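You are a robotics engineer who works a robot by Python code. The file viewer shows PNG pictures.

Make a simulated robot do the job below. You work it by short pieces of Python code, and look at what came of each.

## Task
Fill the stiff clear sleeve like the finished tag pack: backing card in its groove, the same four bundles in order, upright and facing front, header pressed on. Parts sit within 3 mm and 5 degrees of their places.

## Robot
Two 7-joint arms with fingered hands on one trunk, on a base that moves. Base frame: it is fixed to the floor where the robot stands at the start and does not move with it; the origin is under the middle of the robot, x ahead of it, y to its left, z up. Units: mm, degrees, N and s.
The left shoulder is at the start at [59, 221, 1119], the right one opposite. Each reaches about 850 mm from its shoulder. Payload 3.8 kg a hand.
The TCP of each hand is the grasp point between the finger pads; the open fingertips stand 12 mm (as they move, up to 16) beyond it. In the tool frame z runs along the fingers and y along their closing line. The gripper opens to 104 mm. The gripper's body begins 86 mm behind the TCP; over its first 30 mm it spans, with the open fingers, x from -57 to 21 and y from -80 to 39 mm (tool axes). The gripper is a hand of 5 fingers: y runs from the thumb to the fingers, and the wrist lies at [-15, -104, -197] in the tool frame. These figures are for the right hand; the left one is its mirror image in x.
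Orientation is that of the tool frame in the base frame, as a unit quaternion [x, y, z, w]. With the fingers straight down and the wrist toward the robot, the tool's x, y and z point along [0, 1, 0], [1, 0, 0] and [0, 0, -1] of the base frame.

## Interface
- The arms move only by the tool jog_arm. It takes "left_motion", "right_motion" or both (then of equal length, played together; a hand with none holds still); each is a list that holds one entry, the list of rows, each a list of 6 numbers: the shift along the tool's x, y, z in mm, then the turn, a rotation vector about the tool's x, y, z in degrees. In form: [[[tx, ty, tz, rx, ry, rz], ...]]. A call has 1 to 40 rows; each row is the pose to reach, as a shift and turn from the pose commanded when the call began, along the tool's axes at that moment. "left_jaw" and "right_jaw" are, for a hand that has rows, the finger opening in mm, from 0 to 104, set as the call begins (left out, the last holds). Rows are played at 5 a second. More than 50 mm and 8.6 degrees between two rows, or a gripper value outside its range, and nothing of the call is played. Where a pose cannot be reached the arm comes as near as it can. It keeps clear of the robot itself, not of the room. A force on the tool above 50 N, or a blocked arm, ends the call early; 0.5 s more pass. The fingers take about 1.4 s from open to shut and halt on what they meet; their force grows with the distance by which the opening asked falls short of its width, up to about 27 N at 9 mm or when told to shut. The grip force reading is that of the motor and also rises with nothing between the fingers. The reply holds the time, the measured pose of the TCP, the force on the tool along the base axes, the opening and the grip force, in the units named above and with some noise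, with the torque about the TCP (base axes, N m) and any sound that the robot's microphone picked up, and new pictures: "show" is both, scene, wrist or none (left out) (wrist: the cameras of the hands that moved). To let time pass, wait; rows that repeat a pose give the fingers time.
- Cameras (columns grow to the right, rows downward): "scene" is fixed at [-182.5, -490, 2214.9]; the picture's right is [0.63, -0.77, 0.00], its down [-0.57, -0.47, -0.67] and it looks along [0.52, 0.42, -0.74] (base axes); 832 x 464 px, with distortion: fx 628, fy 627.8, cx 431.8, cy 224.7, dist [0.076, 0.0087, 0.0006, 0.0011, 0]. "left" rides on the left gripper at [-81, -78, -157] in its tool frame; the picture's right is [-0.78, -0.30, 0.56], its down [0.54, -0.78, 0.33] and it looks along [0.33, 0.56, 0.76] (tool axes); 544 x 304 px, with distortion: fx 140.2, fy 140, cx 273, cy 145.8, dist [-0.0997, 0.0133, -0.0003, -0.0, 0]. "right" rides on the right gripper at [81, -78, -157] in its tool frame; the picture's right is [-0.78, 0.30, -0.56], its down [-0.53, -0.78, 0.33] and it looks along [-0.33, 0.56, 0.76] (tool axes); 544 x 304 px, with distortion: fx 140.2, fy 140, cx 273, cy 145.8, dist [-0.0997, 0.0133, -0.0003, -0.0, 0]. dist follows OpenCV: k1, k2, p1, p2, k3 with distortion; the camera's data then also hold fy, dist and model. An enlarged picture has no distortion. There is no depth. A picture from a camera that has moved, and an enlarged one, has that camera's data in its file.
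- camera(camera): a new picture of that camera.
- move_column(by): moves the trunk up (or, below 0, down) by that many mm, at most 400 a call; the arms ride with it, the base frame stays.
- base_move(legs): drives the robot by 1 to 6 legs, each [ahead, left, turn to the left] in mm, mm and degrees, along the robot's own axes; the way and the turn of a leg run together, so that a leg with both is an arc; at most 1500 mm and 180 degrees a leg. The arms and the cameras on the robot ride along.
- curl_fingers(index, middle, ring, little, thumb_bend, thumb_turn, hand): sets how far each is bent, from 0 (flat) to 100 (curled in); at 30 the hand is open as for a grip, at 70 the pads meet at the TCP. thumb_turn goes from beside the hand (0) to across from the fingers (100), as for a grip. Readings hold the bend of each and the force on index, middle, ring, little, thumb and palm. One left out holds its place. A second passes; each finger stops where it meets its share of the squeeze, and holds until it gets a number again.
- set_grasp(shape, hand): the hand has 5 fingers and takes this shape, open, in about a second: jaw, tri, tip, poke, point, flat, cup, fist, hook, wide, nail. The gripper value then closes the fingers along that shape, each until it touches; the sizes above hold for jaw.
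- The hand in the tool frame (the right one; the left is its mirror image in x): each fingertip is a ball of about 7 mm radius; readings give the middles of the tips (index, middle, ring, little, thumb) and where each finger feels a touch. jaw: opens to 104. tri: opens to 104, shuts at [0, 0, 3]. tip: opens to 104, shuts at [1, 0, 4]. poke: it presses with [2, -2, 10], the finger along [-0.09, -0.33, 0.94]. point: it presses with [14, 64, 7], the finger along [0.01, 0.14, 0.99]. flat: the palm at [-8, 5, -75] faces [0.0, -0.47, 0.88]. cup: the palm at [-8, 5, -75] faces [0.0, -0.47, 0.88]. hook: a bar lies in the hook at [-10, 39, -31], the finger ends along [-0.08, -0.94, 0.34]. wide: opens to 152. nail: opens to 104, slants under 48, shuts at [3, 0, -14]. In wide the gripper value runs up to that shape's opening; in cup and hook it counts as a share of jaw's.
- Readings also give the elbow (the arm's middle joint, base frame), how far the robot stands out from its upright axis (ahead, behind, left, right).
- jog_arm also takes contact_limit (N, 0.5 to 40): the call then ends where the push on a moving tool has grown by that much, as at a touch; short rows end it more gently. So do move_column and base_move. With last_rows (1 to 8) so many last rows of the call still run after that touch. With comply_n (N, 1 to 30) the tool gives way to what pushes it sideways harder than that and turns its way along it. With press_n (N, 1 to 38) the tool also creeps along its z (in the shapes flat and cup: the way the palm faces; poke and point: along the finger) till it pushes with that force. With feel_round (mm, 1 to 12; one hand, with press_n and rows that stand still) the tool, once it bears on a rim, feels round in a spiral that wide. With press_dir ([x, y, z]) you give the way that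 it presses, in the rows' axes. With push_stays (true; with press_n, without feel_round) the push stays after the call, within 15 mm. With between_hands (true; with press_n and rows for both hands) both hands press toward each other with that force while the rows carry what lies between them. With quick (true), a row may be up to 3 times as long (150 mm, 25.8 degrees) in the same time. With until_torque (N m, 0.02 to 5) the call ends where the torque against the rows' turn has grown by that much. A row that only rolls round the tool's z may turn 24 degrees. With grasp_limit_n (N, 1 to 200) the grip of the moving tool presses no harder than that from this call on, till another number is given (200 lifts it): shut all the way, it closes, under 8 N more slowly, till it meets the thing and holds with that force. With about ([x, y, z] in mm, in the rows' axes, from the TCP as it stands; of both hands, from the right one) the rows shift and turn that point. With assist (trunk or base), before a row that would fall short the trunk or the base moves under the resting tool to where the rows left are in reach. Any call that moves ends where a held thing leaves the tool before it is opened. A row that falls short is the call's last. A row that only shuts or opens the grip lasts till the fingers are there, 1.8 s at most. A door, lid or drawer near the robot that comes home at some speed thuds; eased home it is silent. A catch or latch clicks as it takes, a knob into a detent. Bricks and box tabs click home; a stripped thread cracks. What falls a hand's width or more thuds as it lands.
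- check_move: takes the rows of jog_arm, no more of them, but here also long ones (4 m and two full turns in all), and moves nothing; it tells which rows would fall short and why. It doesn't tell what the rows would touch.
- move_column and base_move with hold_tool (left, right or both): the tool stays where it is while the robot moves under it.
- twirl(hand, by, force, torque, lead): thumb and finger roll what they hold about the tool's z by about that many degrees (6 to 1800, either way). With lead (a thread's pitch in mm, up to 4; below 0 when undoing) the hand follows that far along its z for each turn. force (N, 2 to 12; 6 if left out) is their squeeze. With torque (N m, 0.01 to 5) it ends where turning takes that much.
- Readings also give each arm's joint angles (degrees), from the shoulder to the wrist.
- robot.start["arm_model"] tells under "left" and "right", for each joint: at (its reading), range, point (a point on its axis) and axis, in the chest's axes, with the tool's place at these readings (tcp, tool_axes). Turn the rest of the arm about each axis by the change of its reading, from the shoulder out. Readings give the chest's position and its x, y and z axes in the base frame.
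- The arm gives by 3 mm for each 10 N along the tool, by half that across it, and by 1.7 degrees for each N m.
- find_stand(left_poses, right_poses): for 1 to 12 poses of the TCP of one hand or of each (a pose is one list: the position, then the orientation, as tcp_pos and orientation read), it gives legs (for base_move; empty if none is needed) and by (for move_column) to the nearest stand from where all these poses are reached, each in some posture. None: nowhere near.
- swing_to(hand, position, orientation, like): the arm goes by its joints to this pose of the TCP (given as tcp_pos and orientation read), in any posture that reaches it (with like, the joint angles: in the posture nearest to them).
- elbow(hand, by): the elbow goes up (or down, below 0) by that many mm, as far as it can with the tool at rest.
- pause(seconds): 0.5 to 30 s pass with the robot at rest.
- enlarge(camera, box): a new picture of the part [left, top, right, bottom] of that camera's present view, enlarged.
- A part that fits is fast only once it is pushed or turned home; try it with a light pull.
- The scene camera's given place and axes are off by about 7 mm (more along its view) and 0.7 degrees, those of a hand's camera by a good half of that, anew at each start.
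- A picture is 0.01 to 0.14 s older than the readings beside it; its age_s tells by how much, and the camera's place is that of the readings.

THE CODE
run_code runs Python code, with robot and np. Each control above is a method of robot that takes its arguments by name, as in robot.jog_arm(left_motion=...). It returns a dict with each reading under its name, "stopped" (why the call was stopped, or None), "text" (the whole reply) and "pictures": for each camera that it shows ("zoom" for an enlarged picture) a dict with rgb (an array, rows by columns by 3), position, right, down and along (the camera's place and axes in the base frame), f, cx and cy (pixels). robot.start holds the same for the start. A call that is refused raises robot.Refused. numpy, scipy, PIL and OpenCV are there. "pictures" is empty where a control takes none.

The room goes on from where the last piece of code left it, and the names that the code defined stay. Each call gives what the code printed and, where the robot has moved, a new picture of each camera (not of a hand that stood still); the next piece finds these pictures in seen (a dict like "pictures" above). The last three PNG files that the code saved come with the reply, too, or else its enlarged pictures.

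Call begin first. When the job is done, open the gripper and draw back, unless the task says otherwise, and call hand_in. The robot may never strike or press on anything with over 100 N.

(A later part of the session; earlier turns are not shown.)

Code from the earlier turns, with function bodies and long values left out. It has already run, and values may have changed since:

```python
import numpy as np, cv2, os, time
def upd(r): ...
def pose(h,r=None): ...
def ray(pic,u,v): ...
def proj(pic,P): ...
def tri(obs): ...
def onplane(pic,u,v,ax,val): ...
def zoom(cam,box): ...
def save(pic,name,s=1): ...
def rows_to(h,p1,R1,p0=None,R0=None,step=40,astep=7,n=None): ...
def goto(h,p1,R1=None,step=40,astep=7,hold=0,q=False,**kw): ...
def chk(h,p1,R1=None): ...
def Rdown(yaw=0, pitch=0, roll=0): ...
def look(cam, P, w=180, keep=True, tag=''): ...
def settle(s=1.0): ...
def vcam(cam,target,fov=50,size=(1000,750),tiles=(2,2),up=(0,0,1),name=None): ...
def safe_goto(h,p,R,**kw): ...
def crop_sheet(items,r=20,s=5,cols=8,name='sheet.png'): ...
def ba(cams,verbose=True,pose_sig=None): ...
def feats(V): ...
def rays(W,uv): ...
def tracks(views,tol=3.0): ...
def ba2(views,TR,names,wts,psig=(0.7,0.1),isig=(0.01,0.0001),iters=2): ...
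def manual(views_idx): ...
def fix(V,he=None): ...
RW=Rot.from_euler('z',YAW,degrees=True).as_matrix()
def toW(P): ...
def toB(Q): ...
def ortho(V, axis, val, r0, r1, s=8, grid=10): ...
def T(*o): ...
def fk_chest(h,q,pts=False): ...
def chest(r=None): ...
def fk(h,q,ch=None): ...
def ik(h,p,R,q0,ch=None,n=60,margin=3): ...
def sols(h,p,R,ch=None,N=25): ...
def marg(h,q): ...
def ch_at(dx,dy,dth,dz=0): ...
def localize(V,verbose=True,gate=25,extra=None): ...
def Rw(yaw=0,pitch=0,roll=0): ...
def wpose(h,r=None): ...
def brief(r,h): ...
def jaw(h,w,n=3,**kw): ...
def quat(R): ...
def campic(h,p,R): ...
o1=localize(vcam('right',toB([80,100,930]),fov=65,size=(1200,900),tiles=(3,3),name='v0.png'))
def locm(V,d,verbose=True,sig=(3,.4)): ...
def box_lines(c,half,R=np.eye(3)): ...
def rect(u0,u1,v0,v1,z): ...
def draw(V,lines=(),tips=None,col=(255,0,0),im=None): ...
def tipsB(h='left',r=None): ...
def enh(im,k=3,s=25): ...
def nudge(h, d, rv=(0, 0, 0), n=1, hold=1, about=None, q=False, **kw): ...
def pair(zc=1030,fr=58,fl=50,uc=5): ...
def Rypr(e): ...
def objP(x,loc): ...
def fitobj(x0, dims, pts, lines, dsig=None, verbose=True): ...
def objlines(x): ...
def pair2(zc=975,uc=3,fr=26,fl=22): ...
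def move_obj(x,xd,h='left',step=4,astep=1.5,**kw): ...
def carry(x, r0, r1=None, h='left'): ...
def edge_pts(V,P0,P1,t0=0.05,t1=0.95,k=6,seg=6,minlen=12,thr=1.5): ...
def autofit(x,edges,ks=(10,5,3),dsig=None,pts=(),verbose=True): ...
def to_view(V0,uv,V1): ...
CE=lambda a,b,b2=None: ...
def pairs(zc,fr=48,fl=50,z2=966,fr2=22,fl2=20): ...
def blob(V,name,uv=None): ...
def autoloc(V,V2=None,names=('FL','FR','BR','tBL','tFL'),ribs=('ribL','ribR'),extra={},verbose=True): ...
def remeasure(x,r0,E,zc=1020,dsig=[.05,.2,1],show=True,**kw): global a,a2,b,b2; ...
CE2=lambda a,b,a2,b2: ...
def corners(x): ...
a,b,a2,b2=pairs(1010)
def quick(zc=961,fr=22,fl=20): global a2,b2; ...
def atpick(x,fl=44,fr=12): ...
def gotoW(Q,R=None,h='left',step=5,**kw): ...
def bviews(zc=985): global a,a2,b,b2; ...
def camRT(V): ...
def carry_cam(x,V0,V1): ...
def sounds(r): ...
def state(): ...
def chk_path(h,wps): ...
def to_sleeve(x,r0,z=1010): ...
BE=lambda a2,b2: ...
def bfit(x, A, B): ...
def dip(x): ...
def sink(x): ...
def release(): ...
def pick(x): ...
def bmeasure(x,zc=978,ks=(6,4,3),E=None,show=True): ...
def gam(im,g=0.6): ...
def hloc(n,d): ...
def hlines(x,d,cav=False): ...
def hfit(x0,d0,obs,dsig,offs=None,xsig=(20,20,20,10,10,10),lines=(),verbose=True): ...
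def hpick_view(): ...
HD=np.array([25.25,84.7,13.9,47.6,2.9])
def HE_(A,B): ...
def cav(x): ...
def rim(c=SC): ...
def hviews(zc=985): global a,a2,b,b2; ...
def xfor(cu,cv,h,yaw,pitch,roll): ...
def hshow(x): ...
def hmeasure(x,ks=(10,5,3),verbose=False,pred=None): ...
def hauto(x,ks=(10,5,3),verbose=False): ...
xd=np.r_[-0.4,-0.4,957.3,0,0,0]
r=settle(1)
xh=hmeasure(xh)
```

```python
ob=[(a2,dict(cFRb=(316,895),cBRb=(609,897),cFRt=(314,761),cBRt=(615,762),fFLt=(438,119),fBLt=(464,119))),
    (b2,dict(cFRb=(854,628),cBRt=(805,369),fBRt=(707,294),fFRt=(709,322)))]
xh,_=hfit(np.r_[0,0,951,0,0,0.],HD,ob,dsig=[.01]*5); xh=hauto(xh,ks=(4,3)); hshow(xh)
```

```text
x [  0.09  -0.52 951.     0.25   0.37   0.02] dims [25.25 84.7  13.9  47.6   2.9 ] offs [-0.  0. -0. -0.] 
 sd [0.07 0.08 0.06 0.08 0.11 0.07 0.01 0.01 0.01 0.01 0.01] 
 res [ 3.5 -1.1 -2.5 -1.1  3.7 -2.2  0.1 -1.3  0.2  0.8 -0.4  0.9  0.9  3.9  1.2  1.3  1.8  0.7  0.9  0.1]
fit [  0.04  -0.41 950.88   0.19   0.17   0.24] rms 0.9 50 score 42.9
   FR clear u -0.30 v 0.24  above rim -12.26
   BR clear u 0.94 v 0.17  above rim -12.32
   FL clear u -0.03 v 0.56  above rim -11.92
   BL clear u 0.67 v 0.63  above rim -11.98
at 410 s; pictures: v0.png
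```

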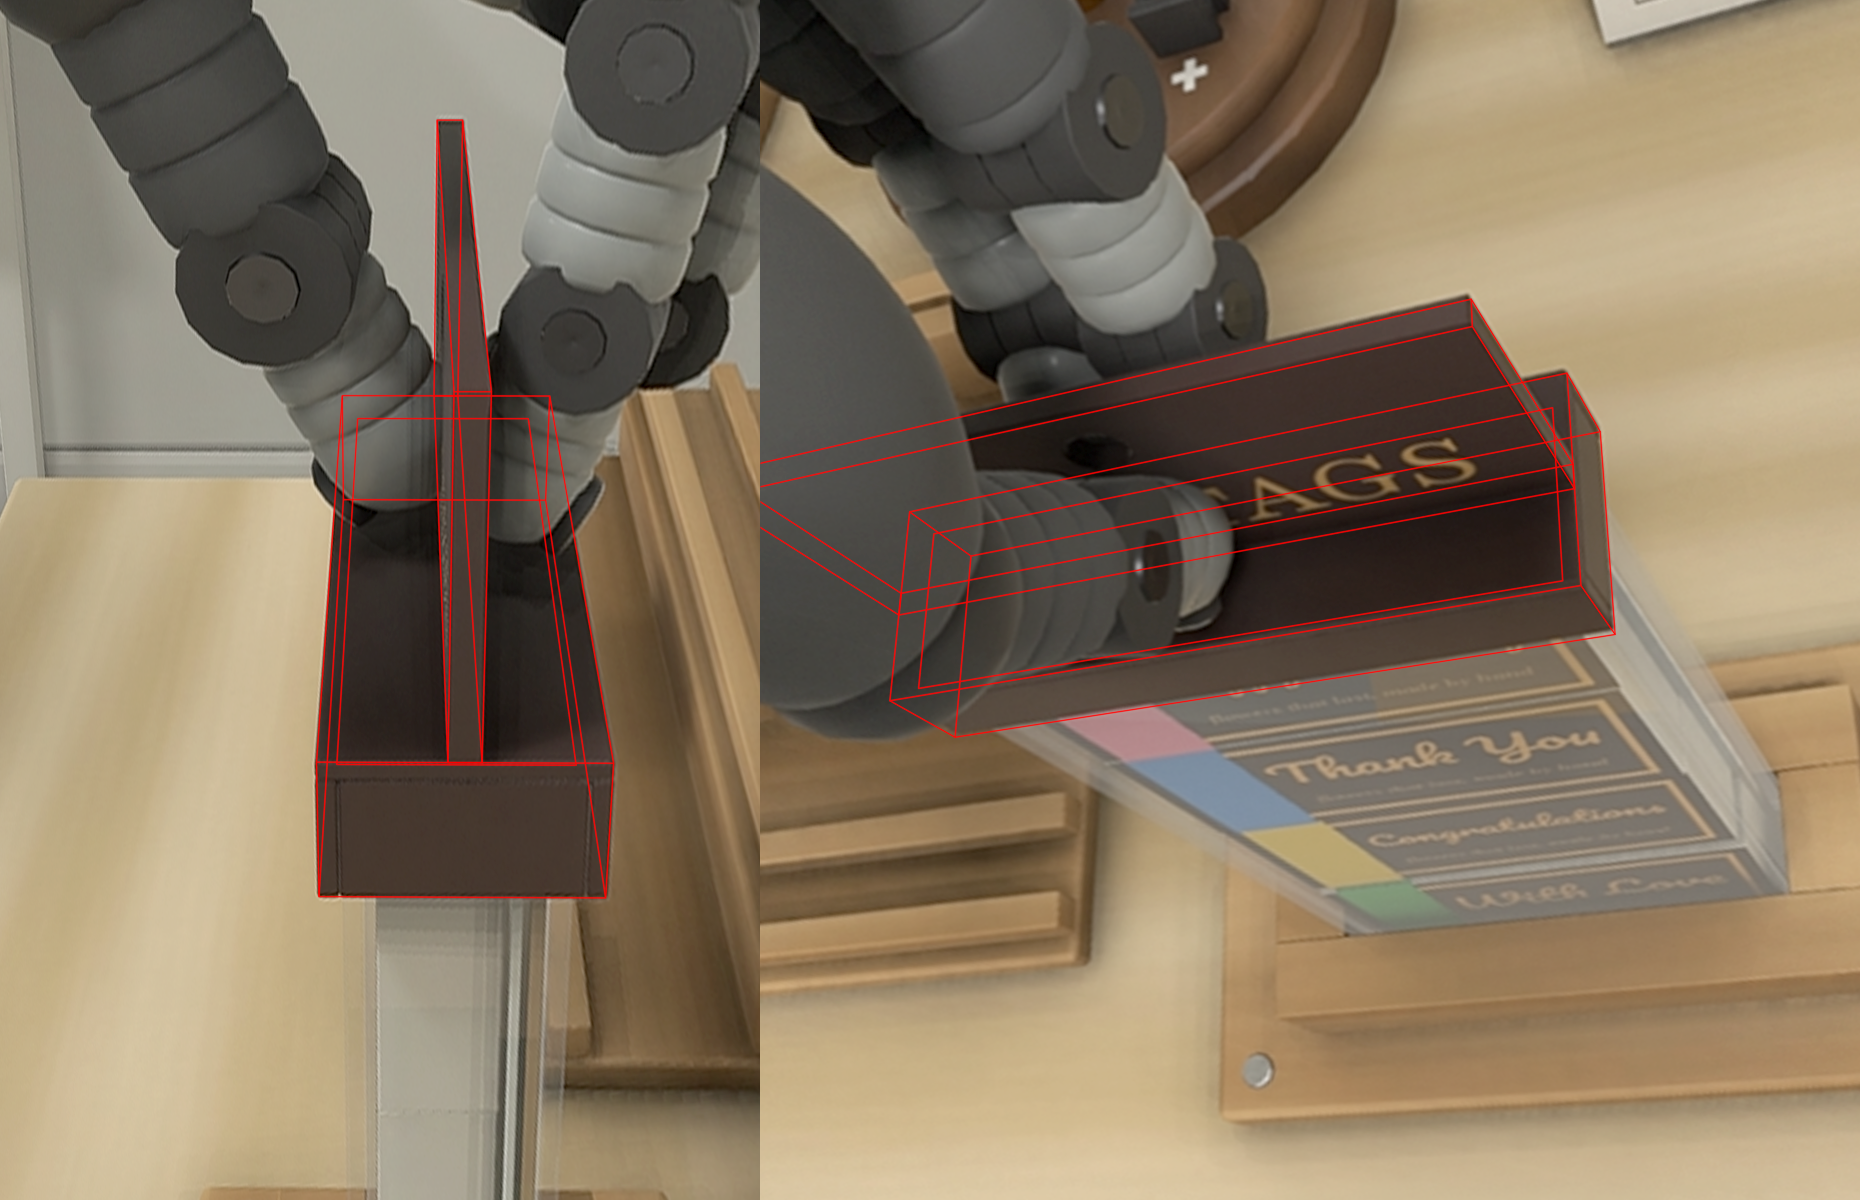

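```python
def press(N,n=10,**kw):
    p,R=pose('left'); d=R.T@np.array([0,0,-1.])
    r=upd(robot.jog_arm(left_motion=[[[0]*6]*n],press_n=N,press_dir=[float(x) for x in d],**kw)); brief(r,'left'); print(sounds(r)); return r
r=press(8); print(r['text'])
```

```text
left W [  0.02  -0.95 981.  ] ypr [ 3.59  5.49 -1.13] F [-0.43  1.05  7.18] T [0.04 0.   0.03] w 0.0 ff [5.9, 5.5, 0.0, 0.1, 11.8, 0.1] stop None t 412.2 {'heard': 'snap'}
['heard: snap']
time_s: 412.2
left_tcp_pos: [608.4, 46.7, 981.0]
left_orientation: [0.609, 0.792, 0.032, 0.037]
left_ft_force: [-0.3, -0.3, 7.4]
left_mean force: [-0.63, 0.94, 7.18]
left_torque: [0.04, 0.01, 0.03]
left_gripper_width: 0.0
left_gripper_force: 11.5
left_shape: tri
left_bend: [70.0, 70.0, 100.0, 100.0, 69.0, 100.0]
left_finger forces: [5.9, 5.5, 0.0, 0.1, 11.8, 0.1]
left_fingertips: [[-10.0, 4.8, 4.1], [7.8, 5.9, 4.1], [25.4, -4.6, -66.5], [37.5, -5.1, -70.8], [-0.2, -8.6, 2.1]]
left_touch: [[-8.3, 0.0, 4.1], [9.5, 0.6, 2.7], -, -, [-1.3, -3.0, 3.1]]
left_joint angles: [99.4, 18.8, -99.3, 108.4, 48.7, -84.5, 98.7]
left_elbow: [388.8, 347.4, 1216.6]
right_tcp_pos: [783.6, -18.2, 991.9]
right_orientation: [0.183, 0.914, 0.354, 0.068]
right_ft_force: [0.4, -1.2, 0.2]
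right_mean force: [-0.1, 0.08, -0.01]
right_torque: [-0.02, -0.02, -0.02]
right_gripper_width: 39.8
right_gripper_force: 0.0
right_shape: jaw
right_bend: [55.0, 55.0, 55.0, 54.0, 55.0, 100.0]
right_finger forces: [0.0, 0.0, 0.0, 0.1, 0.0, 0.0]
right_fingertips: [[5.7, 26.6, 3.8], [-10.9, 26.7, 4.2], [-27.7, 28.4, -0.2], [-41.8, 29.9, -12.4], [0.5, -27.6, 2.8]]
right_joint angles: [56.9, 46.9, -53.3, 75.3, -43.8, 37.3, 104.7]
right_elbow: [424.6, -368.0, 1079.1]
left joints allow a turn about the tool's z of: [230.0, -100.0]
trunk travel left (down, up): [-275.0, 181.0]
robot x, y, heading: [130.1, -3.9, 11.4]
stands out: [691.0, 365.0, 342.0, 492.0]
chest position: [124.9, -0.8, 1202.9]
chest axes: [[0.9768, 0.1961, -0.0867], [-0.1968, 0.9804, -0.0001], [0.085, 0.0172, 0.9962]]
heard: snap
at 412 s; pictures: scene
```

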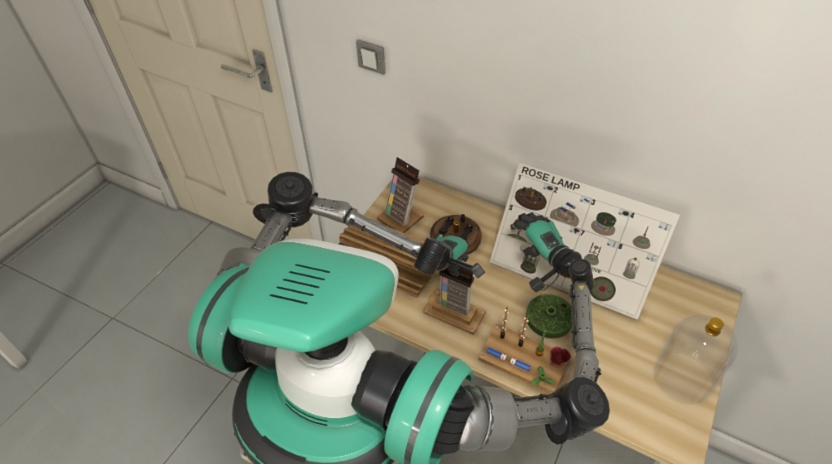

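```python
r=settle(1); brief(r,'left'); print(sounds(r))
def sview():
    s=vcam('right',toB([0,-40,945]),fov=14,size=(600,1000),tiles=(1,2)); s['Pv']=o1['Pv']; return s
p0=sview()
r=nudge('left',[0,0,3.5],n=7,contact_limit=4); print(sounds(r)); r=settle(1.5); brief(r,'left'); print(sounds(r))
p1=sview()
save(gam(np.hstack([p0['rgb'],p1['rgb']]),0.8),'v0.png')
```

```text
left W [  0.12  -0.97 981.  ] ypr [ 3.59  5.49 -1.13] F [-0.38  0.7   7.09] T [ 0.    0.02 -0.04] w 0.0 ff [5.9, 5.5, 0.1, 0.0, 11.8, 0.0] stop None t 413.2 
[]
left W [ -0.09  -1.03 981.6 ] ypr [ 3.58  5.42 -1.04] F [ 0.57  0.29 -0.1 ] T [ 0.03 -0.01 -0.02] w 0.0 ff [5.6, 5.0, 0.0, 0.0, 10.9, 0.1] stop None t 415.0 
[]
left W [ -0.09  -1.03 981.5 ] ypr [ 3.58  5.42 -1.04] F [-0.19  0.38  1.23] T [ 0.03 -0.03 -0.01] w 0.0 ff [5.6, 5.1, 0.0, 0.0, 10.9, 0.0] stop None t 416.5 
[]
at 417 s; pictures: scene, v0.png
```

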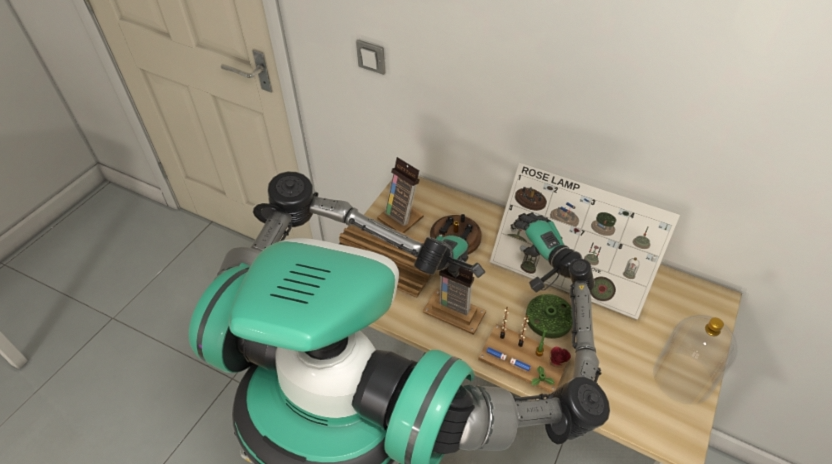

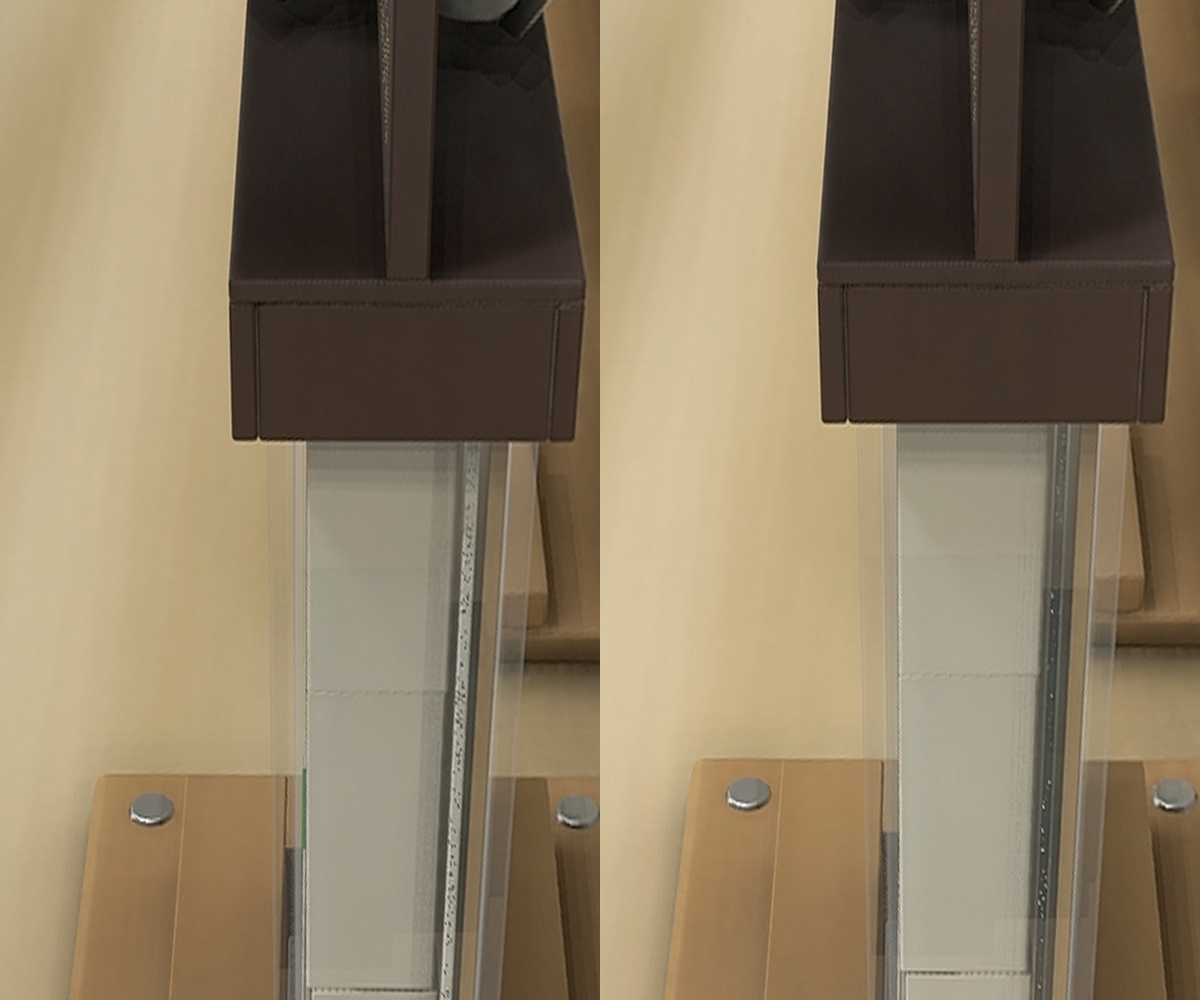

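```python
r=nudge('left',[0,0,3.5],n=7,contact_limit=5); print(sounds(r)); r=settle(1.5); brief(r,'left'); print(sounds(r))
p2=sview()
save(gam(np.hstack([p1['rgb'],p2['rgb']]),0.8),'v0.png')
```

```text
left W [ -0.05   0.18 986.3 ] ypr [ 3.67  5.17 -1.09] F [ 0.39  0.43 -2.7 ] T [0.02 0.03 0.01] w 0.0 ff [4.2, 5.5, 0.0, 0.0, 9.7, 0.1] stop None t 418.3 
[]
left W [ -0.04   0.28 986.3 ] ypr [ 3.67  5.17 -1.09] F [ 0.14 -0.08 -2.18] T [-0.02 -0.02 -0.01] w 0.0 ff [4.2, 5.4, 0.0, 0.0, 9.5, 0.1] stop None t 419.8 
[]
at 420 s; pictures: scene, v0.png
```

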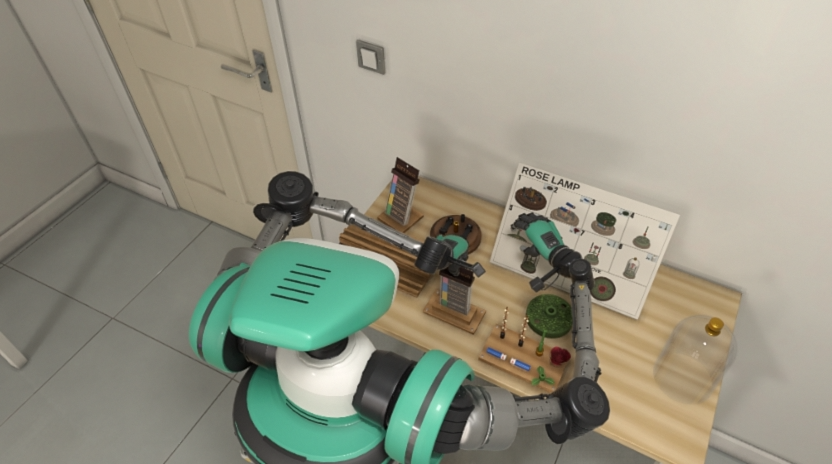

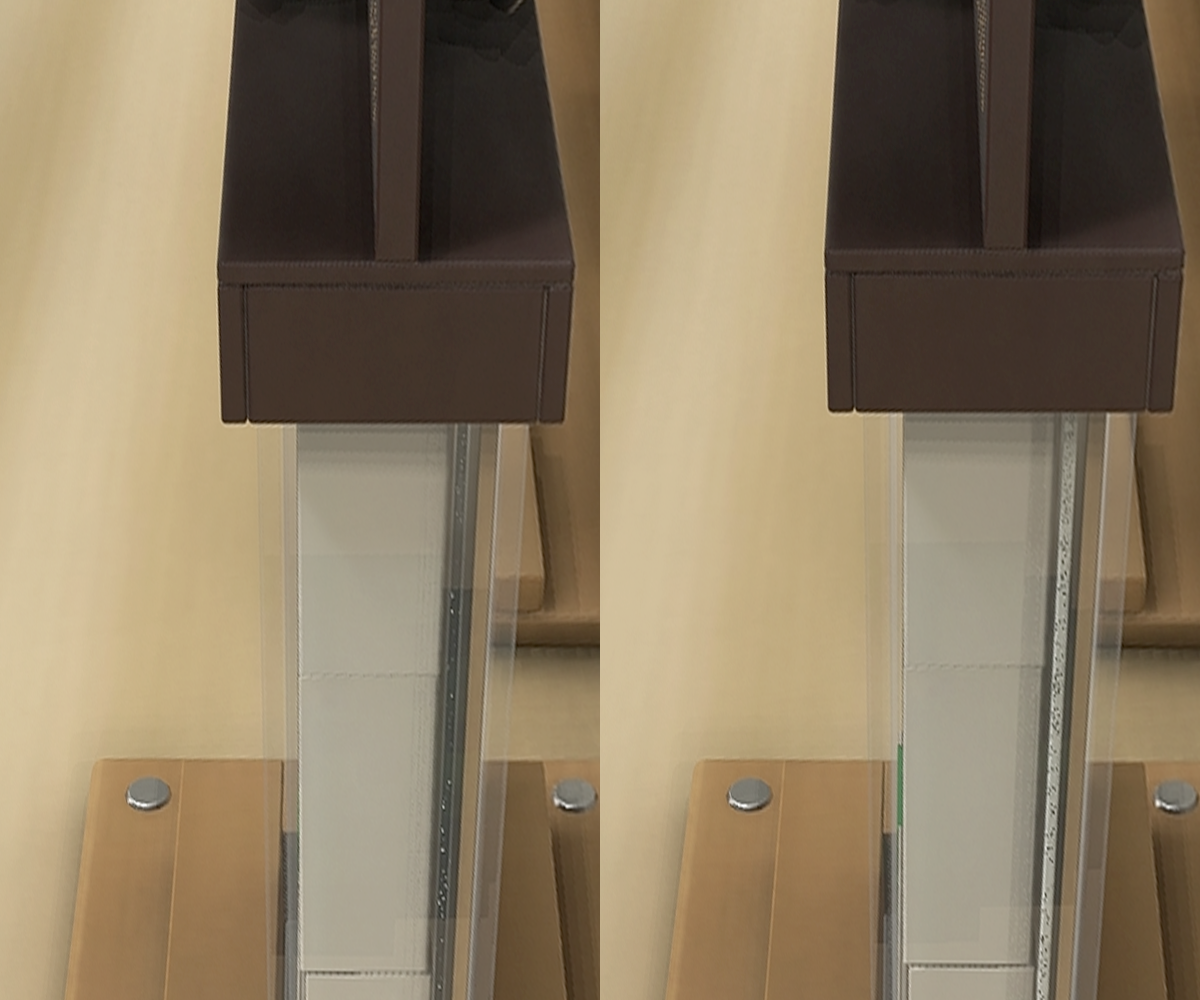

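```python
r=nudge('left',[0,-0.3,-2.6],n=6,contact_limit=4); r=settle(1); brief(r,'left'); print(sounds(r))
fz=r['left_mean force'][2]
if fz<-0.8:
    r=nudge('left',[0,0,-0.8],n=2,contact_limit=3); r=settle(1); brief(r,'left')
r=jaw('left',13,n=6); brief(r,'left'); print(sounds(r), r['left_fingertips'])
p3=vcam('right',toB([0,0,975]),fov=21,size=(760,1000),tiles=(1,2)); save(gam(p3['rgb'],0.75),'v0.png')
```

```text
left W [ -1.45  -1.17 983.8 ] ypr [ 3.58  5.42 -1.04] F [-0.14  1.35 -0.5 ] T [ 0.01 -0.01 -0.01] w 0.0 ff [5.2, 5.3, 0.0, 0.1, 10.6, 0.0] stop None t 421.4 
left W [ -1.45  -1.17 983.8 ] ypr [ 3.58  5.26 -1.02] F [0.09 0.61 0.18] T [ 0.05 -0.   -0.01] w 0.0 ff [5.1, 5.2, 0.0, 0.1, 10.5, 0.0] stop None t 422.4 
[]
left W [ -1.49  -1.36 983.8 ] ypr [ 3.58  5.26 -1.02] F [-0.08  0.04 -0.02] T [ 0.02  0.02 -0.02] w 12.9 ff [0.1, 0.0, 0.0, 0.1, 0.0, 0.1] stop None t 424.6 
[] [[-9.1, 14.0, 4.5], [8.9, 14.7, 4.6], [25.1, -7.1, -54.9], [35.6, -8.0, -61.8], [-0.4, -14.0, 3.1]]
at 425 s; pictures: scene, left, v0.png
```

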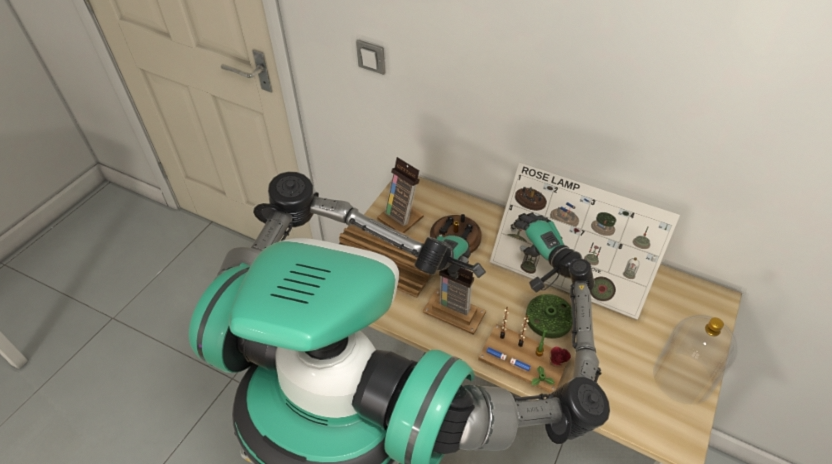

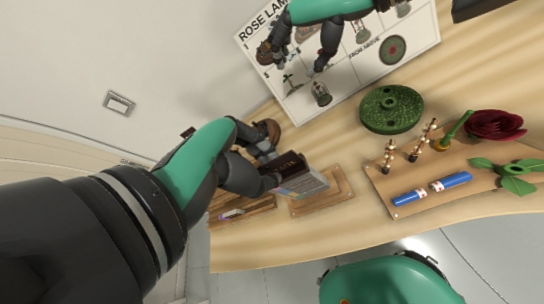

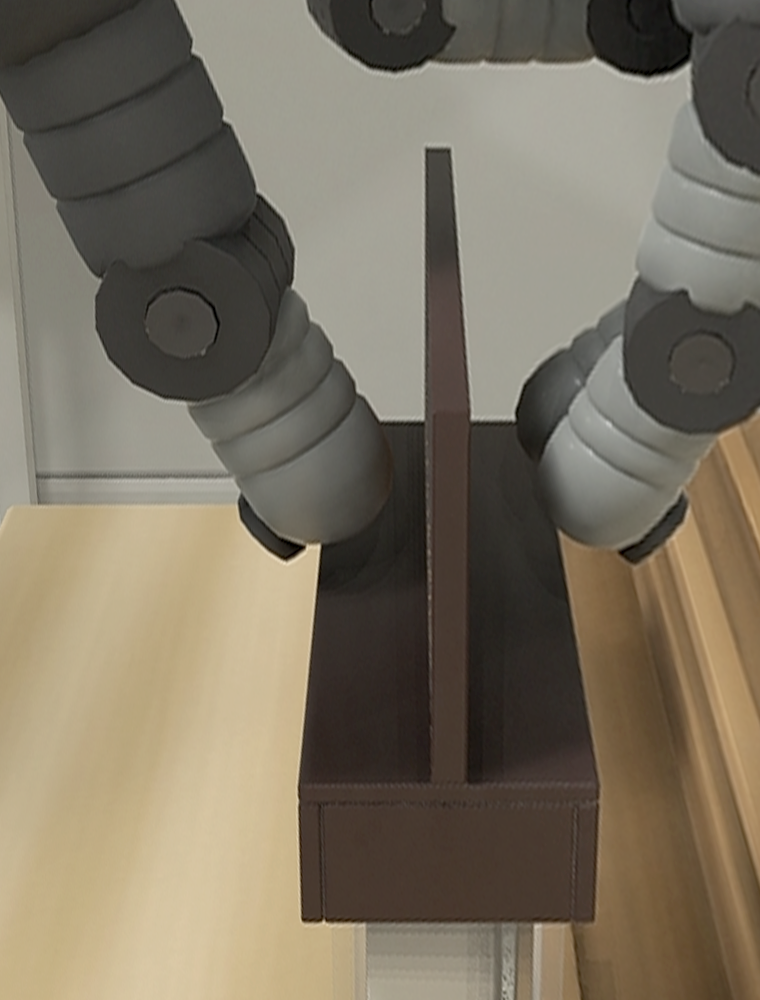

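```python
r=nudge('left',[0.8,0,30],n=6,contact_limit=2); print(sounds(r))
r=nudge('left',[0,0,50],n=4); print(sounds(r))
r=jaw('left',70,n=4)
r=safe_goto('left',toB([-70,120,1080]),Rw(0),step=25); r=settle(1); print(sounds(r))
s1=vcam('scene',toB([0,0,905]),fov=5.6,size=(800,1200),tiles=(1,2))
s2=vcam('scene',toB([243,289,905]),fov=5.2,size=(800,1200),tiles=(1,2))
save(np.hstack([s1['rgb'],s2['rgb']]),'v0.png')
s3=vcam('right',toB([0,0,910]),fov=30,size=(600,1200),tiles=(1,3)); s3['Pv']=o1['Pv']
s4=vcam('left',toB([0,0,910]),fov=24,size=(900,1200),tiles=(1,2))
save(np.hstack([s3['rgb'],s4['rgb']]),'v1.png')
```

```text
left W [   0.12   -0.97 1013.5 ] ypr [ 3.68  5.33 -1.11] F [ 0.33 -0.37 -0.2 ] T [-0.03  0.03  0.  ] w 12.9 ff [0.0, 0.0, 0.1, 0.1, 0.0, 0.0] stop None t 426.2 
[]
left W [  -1.17   -1.32 1064.  ] ypr [ 3.58  5.26 -1.02] F [ 0.29 -1.08 -0.4 ] T [-0.    0.04  0.01] w 12.9 ff [0.1, 0.0, 0.0, 0.1, 0.0, 0.0] stop None t 427.6 
[]
left W [ -69.1   121.65 1078.7 ] ypr [ 0.01  0.15 -0.18] F [ 0.37 -0.18 -0.1 ] T [ 0.02  0.04 -0.02] w 70.1 ff [0.1, 0.0, 0.0, 0.0, 0.1, 0.0] stop None t 431.2 
[]
at 432 s; pictures: scene, left, v0.png, v1.png
```

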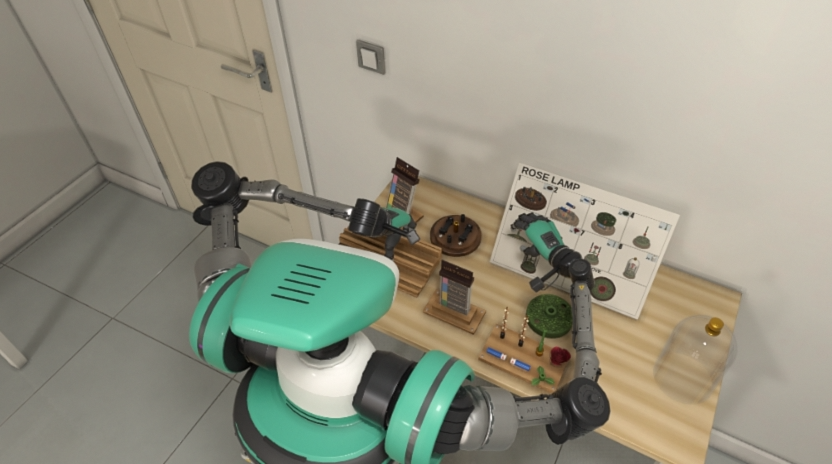

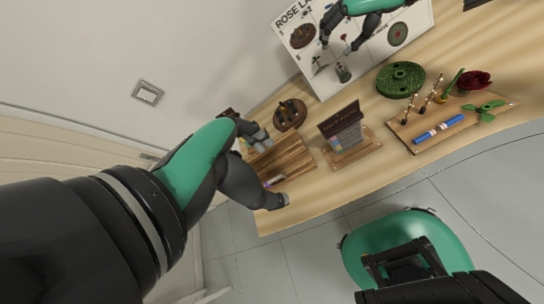

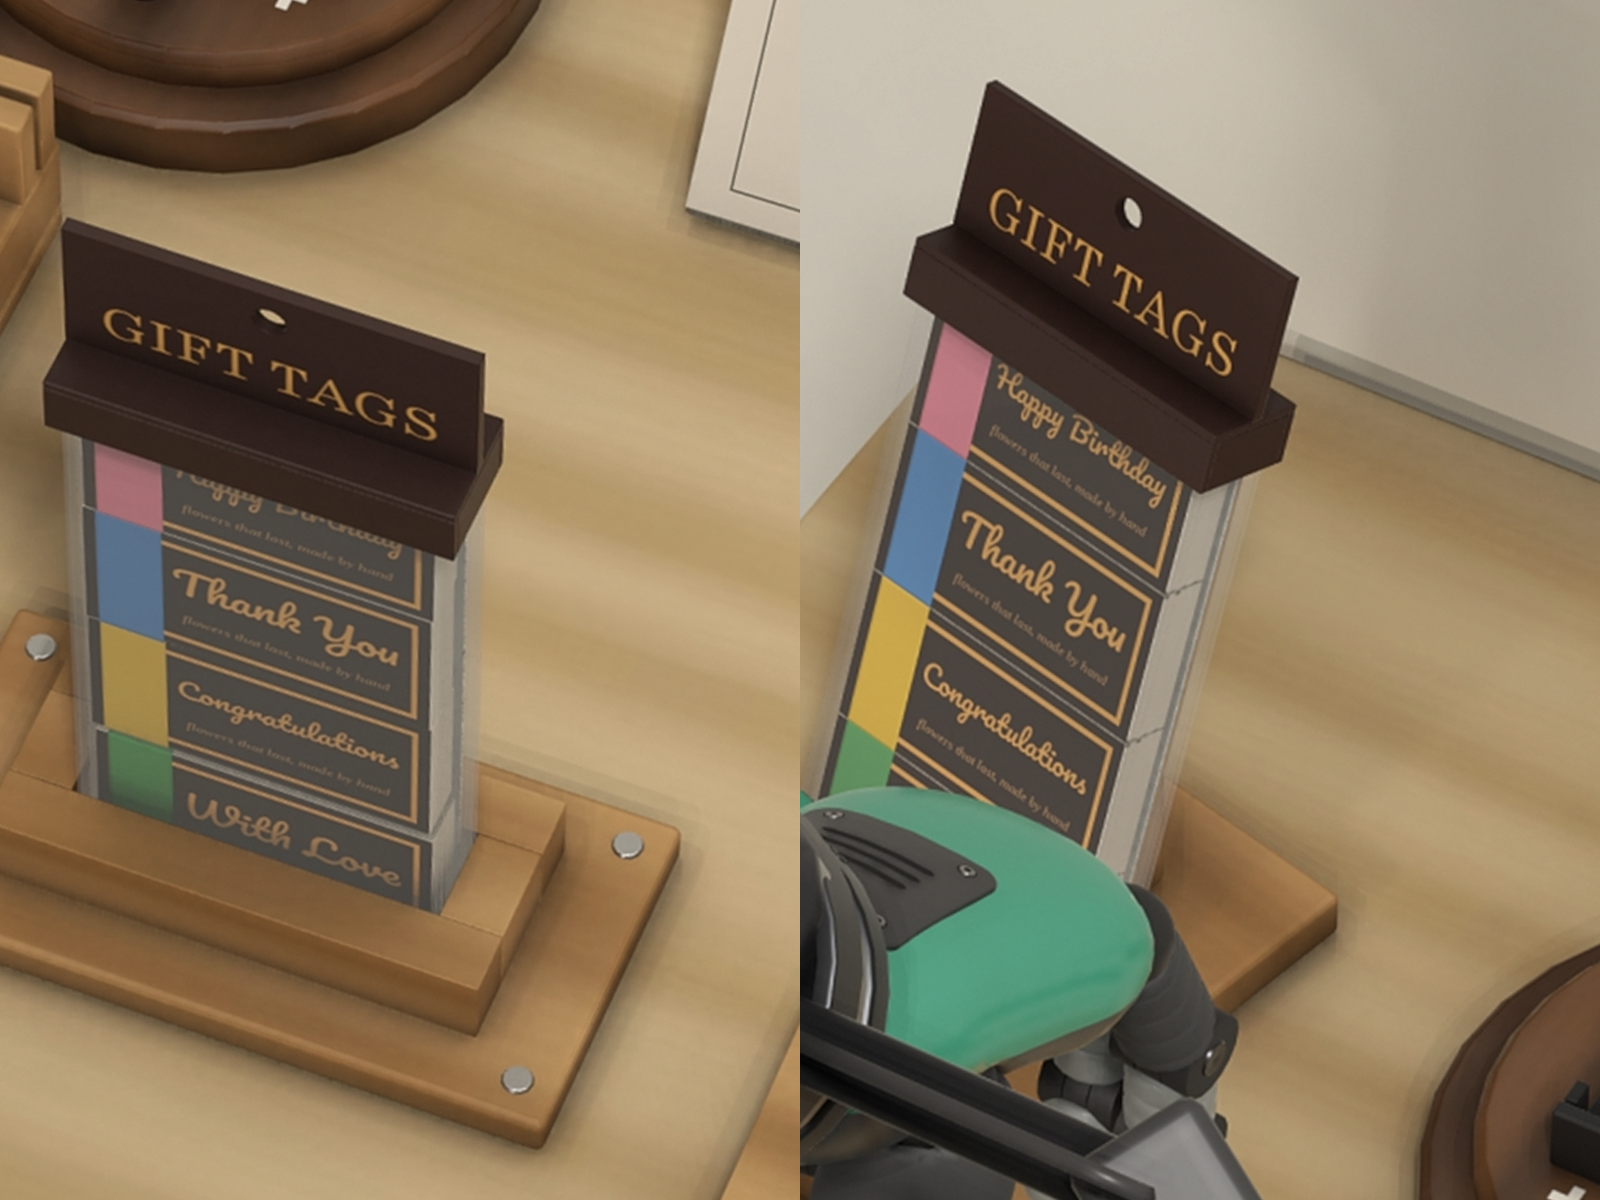

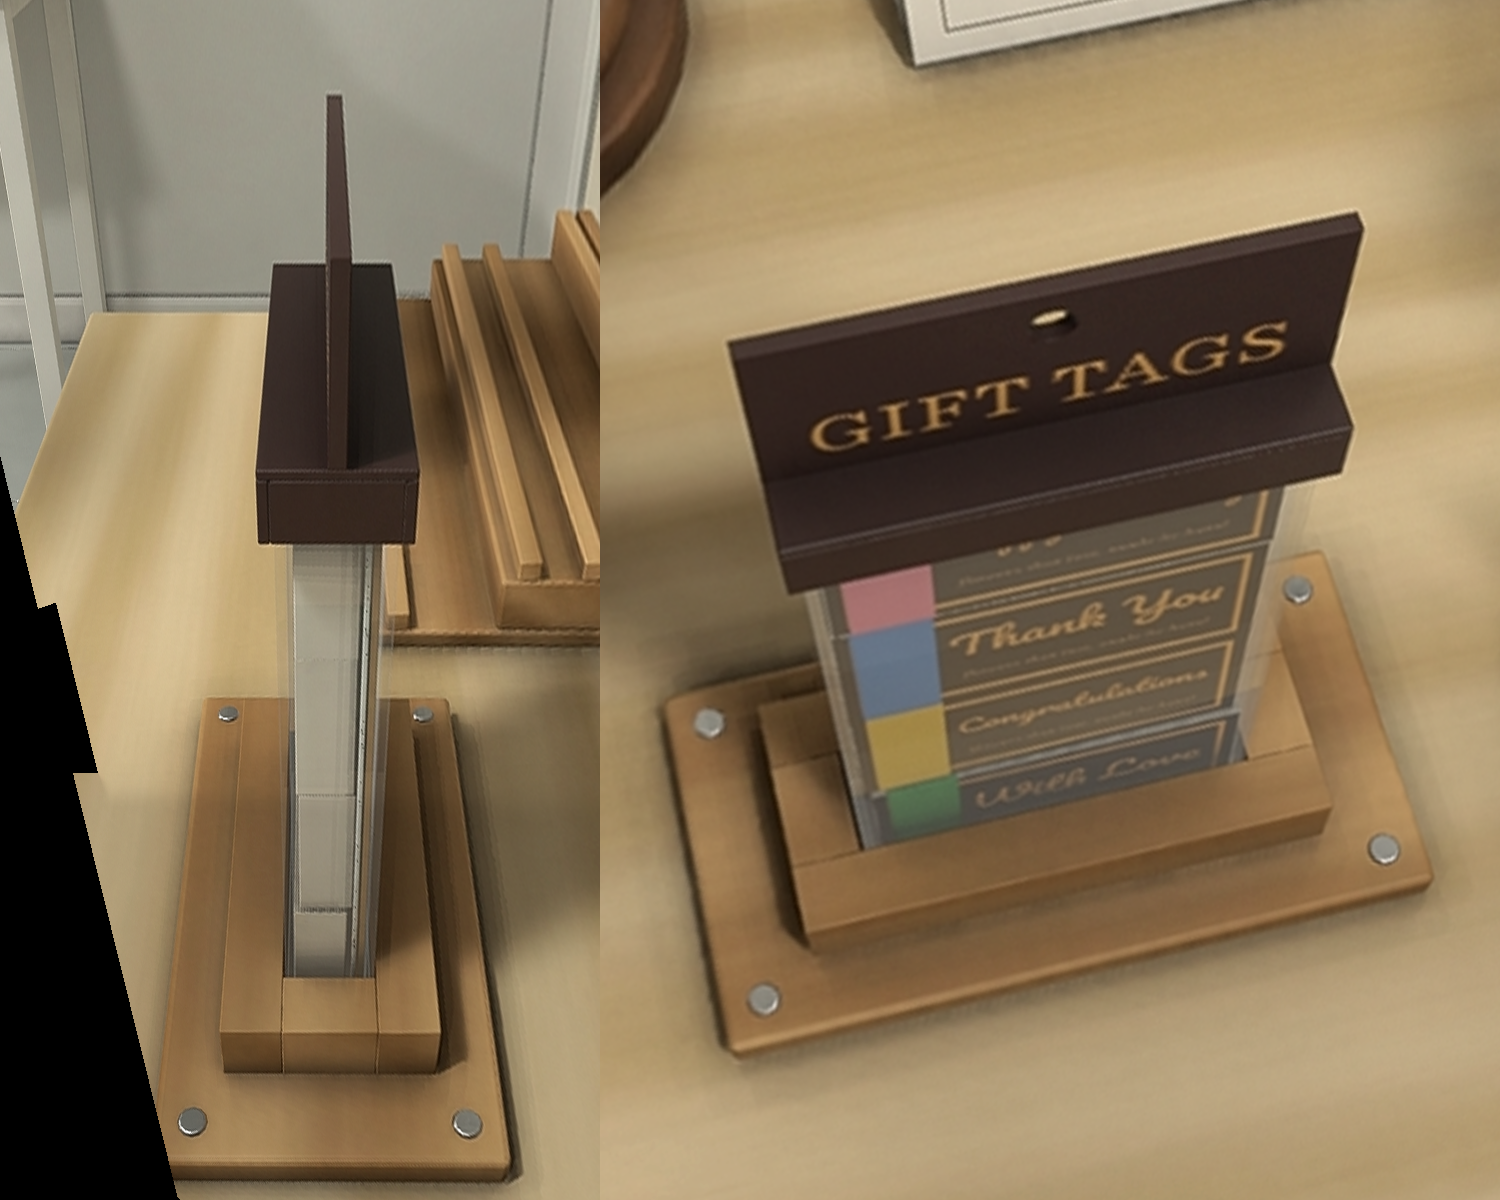

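```python
def seams(V,x0,pts,ss):
    x,_=hfit(np.array(x0,float),HD,[(V,pts)],dsig=[.01]*5,offs=[1000],xsig=(3,3,3,15,15,15),verbose=False)
    W=fix(V); off=np.mean([np.array(uv)-proj(W,objP(x,hloc(k,HD)))[0] for k,uv in pts.items()],0)
    e=[np.linalg.norm(np.array(uv)-off-proj(W,objP(x,hloc(k,HD)))[0]) for k,uv in pts.items()]
    print('header',x,'err px',np.round(np.mean(e),1))
    R=Rypr(x[3:6])
    for uv in ss:
        o,d=ray(W,*(np.array(uv)-off)); ol=R.T@(toW(o)-x[:3]); dl=R.T@(RW.T@d)
        P=ol+dl*(-7.3-ol[0])/dl[0]; print('   v %.1f z %.1f'%(P[1],P[2]))
seams(s2,[255,289,950,0,17,0],dict(cFRb=(401,492),cFRt=(417,436),cBRt=(496,404),cBRb=(483,458),cFLt=(117,238),cFLb=(104,291),fFRt=(492,280),fBRt=(499,276),fFLt=(187,85),fBLt=(196,80)),[(363,595),(324,742),(110,425),(77,570),(43,712)])
seams(s1,[0,0,951,0,0,0],dict(cFRb=(455,559),cFRt=(457,515),cBRt=(503,419),cBRb=(501,461),cFLt=(45,379),cFLb=(47,424),fFRt=(479,364),fBRt=(485,352),fFLt=(63,228),fBLt=(69,217)),[(431,620),(431,733),(430,832),(86,508),(90,618),(93,728)])
z1=vcam('right',toB([0,-40,850]),fov=14,size=(700,1100),tiles=(1,2))
z2=vcam('scene',toB([-2,-12,856]),fov=3.6,size=(1100,1100),tiles=(1,1))
save(np.hstack([z1['rgb'],z2['rgb']]),'v0.png')
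```

```text
header [253.11 287.86 952.34 -12.95  17.73   0.42] err px 1.5
   v -36.1 z -31.0
   v -36.2 z -68.1
   v 36.5 z -31.3
   v 35.8 z -67.8
   v 35.5 z -104.5
header [ -2.87  -1.02 955.28   0.32  -0.06  -0.13] err px 1.2
   v -36.0 z -30.2
   v -36.6 z -68.1
   v -36.8 z -102.8
   v 37.1 z -31.2
   v 37.1 z -68.1
   v 37.3 z -106.5
at 432 s; pictures: v0.png
```

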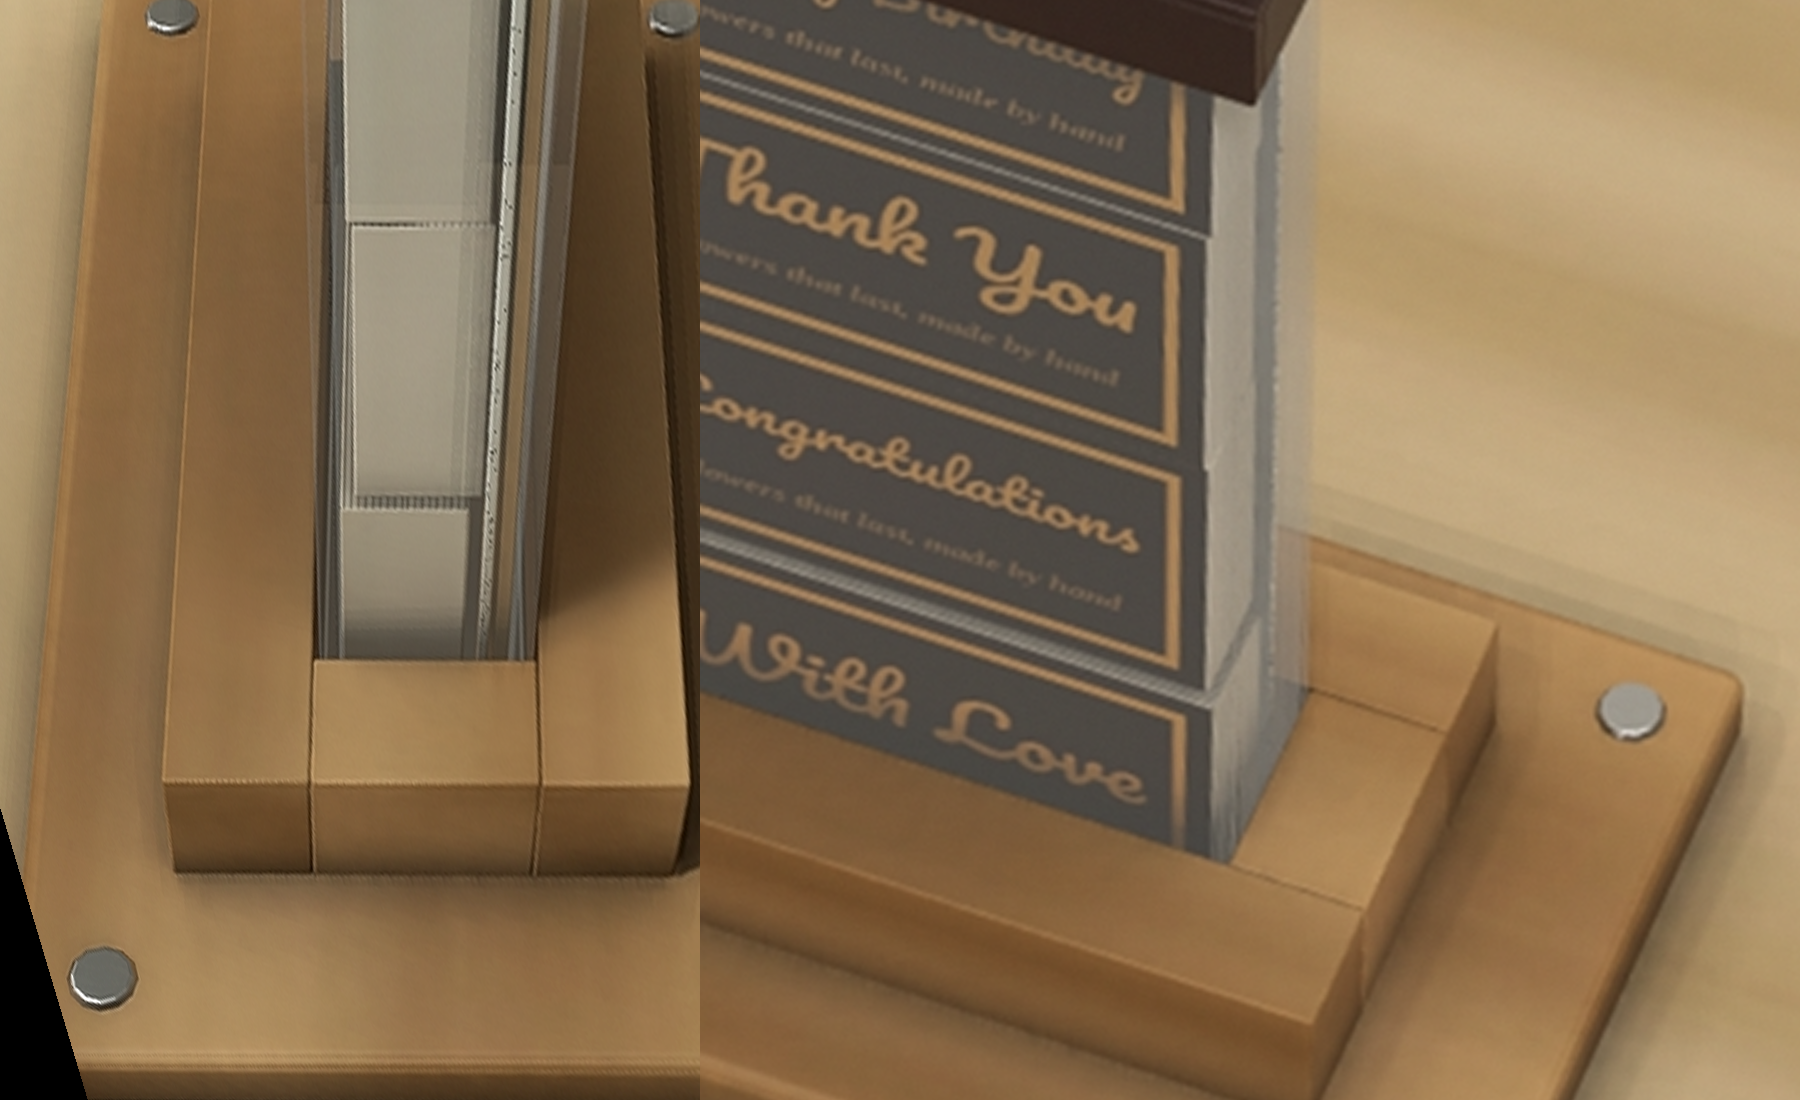

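```python
pR,RR=pose('right'); q=toW(pR); print(q)
r=safe_goto('right',toB(q+[0,0,100]),RR,step=20); print(sounds(r))
r=safe_goto('right',toB(q+[-90,-90,120]),RR,step=25); print(sounds(r) if r else None)
r=jaw('right',90,n=4); r=jaw('left',90,n=3)
r=safe_goto('left',toB([-110,190,1110]),Rw(0),step=25)
r=settle(2); print(sounds(r)); brief(r,'left'); brief(r,'right')
f1=vcam('scene',toB([70,60,860]),fov=24,size=(1600,1000),tiles=(3,2)); save(f1['rgb'],'v0.png')
st=robot.start['pictures']['scene']['rgb']; now=robot.camera(camera='scene')['pictures']['scene']['rgb']
save(cv2.resize(np.vstack([st[140:430,320:760],now[140:430,320:760]]),None,fx=2.6,fy=2.6,interpolation=cv2.INTER_CUBIC),'v1.png')
```

```text
[159.98 -99.36 991.4 ]
right W [ 158.38 -100.26 1090.8 ] ypr [55.85 42.28  0.41] F [-0.76  0.26  0.8 ] T [ 0.06 -0.01 -0.01] w 39.8 ff [0.0, 0.1, 0.0, 0.0, 0.1, 0.1] stop None t 433.8 
[]
right W [  71.  -189.  1112.9] ypr [55.76 42.3   0.32] F [-0.86 -0.23 -0.5 ] T [-0.01  0.01 -0.01] w 39.8 ff [0.0, 0.0, 0.1, 0.0, 0.0, 0.0] stop None t 435.4 
[]
left W [-110.36  188.98 1108.4 ] ypr [ 0.01  0.31 -0.19] F [ 0.1  -0.02 -0.1 ] T [ 0.03 -0.02  0.01] w 90.4 ff [0.0, 0.1, 0.0, 0.1, 0.0, 0.1] stop None t 439.5 
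[]
left W [-109.04  188.41 1109.7 ] ypr [ 0.01  0.07 -0.09] F [0.09 0.1  0.1 ] T [-0.02  0.04 -0.02] w 90.4 ff [0.1, 0.1, 0.1, 0.0, 0.0, 0.0] stop None t 441.5 
right W [  72.16 -188.82 1112.5 ] ypr [55.75 42.13  0.42] F [0.06 0.03 0.16] T [ 0.   -0.03  0.03] w 91.4 ff [0.0, 0.1, 0.0, 0.0, 0.0, 0.0] stop None t 441.5
at 441 s; pictures: scene, right, left, v0.png, v1.png
```

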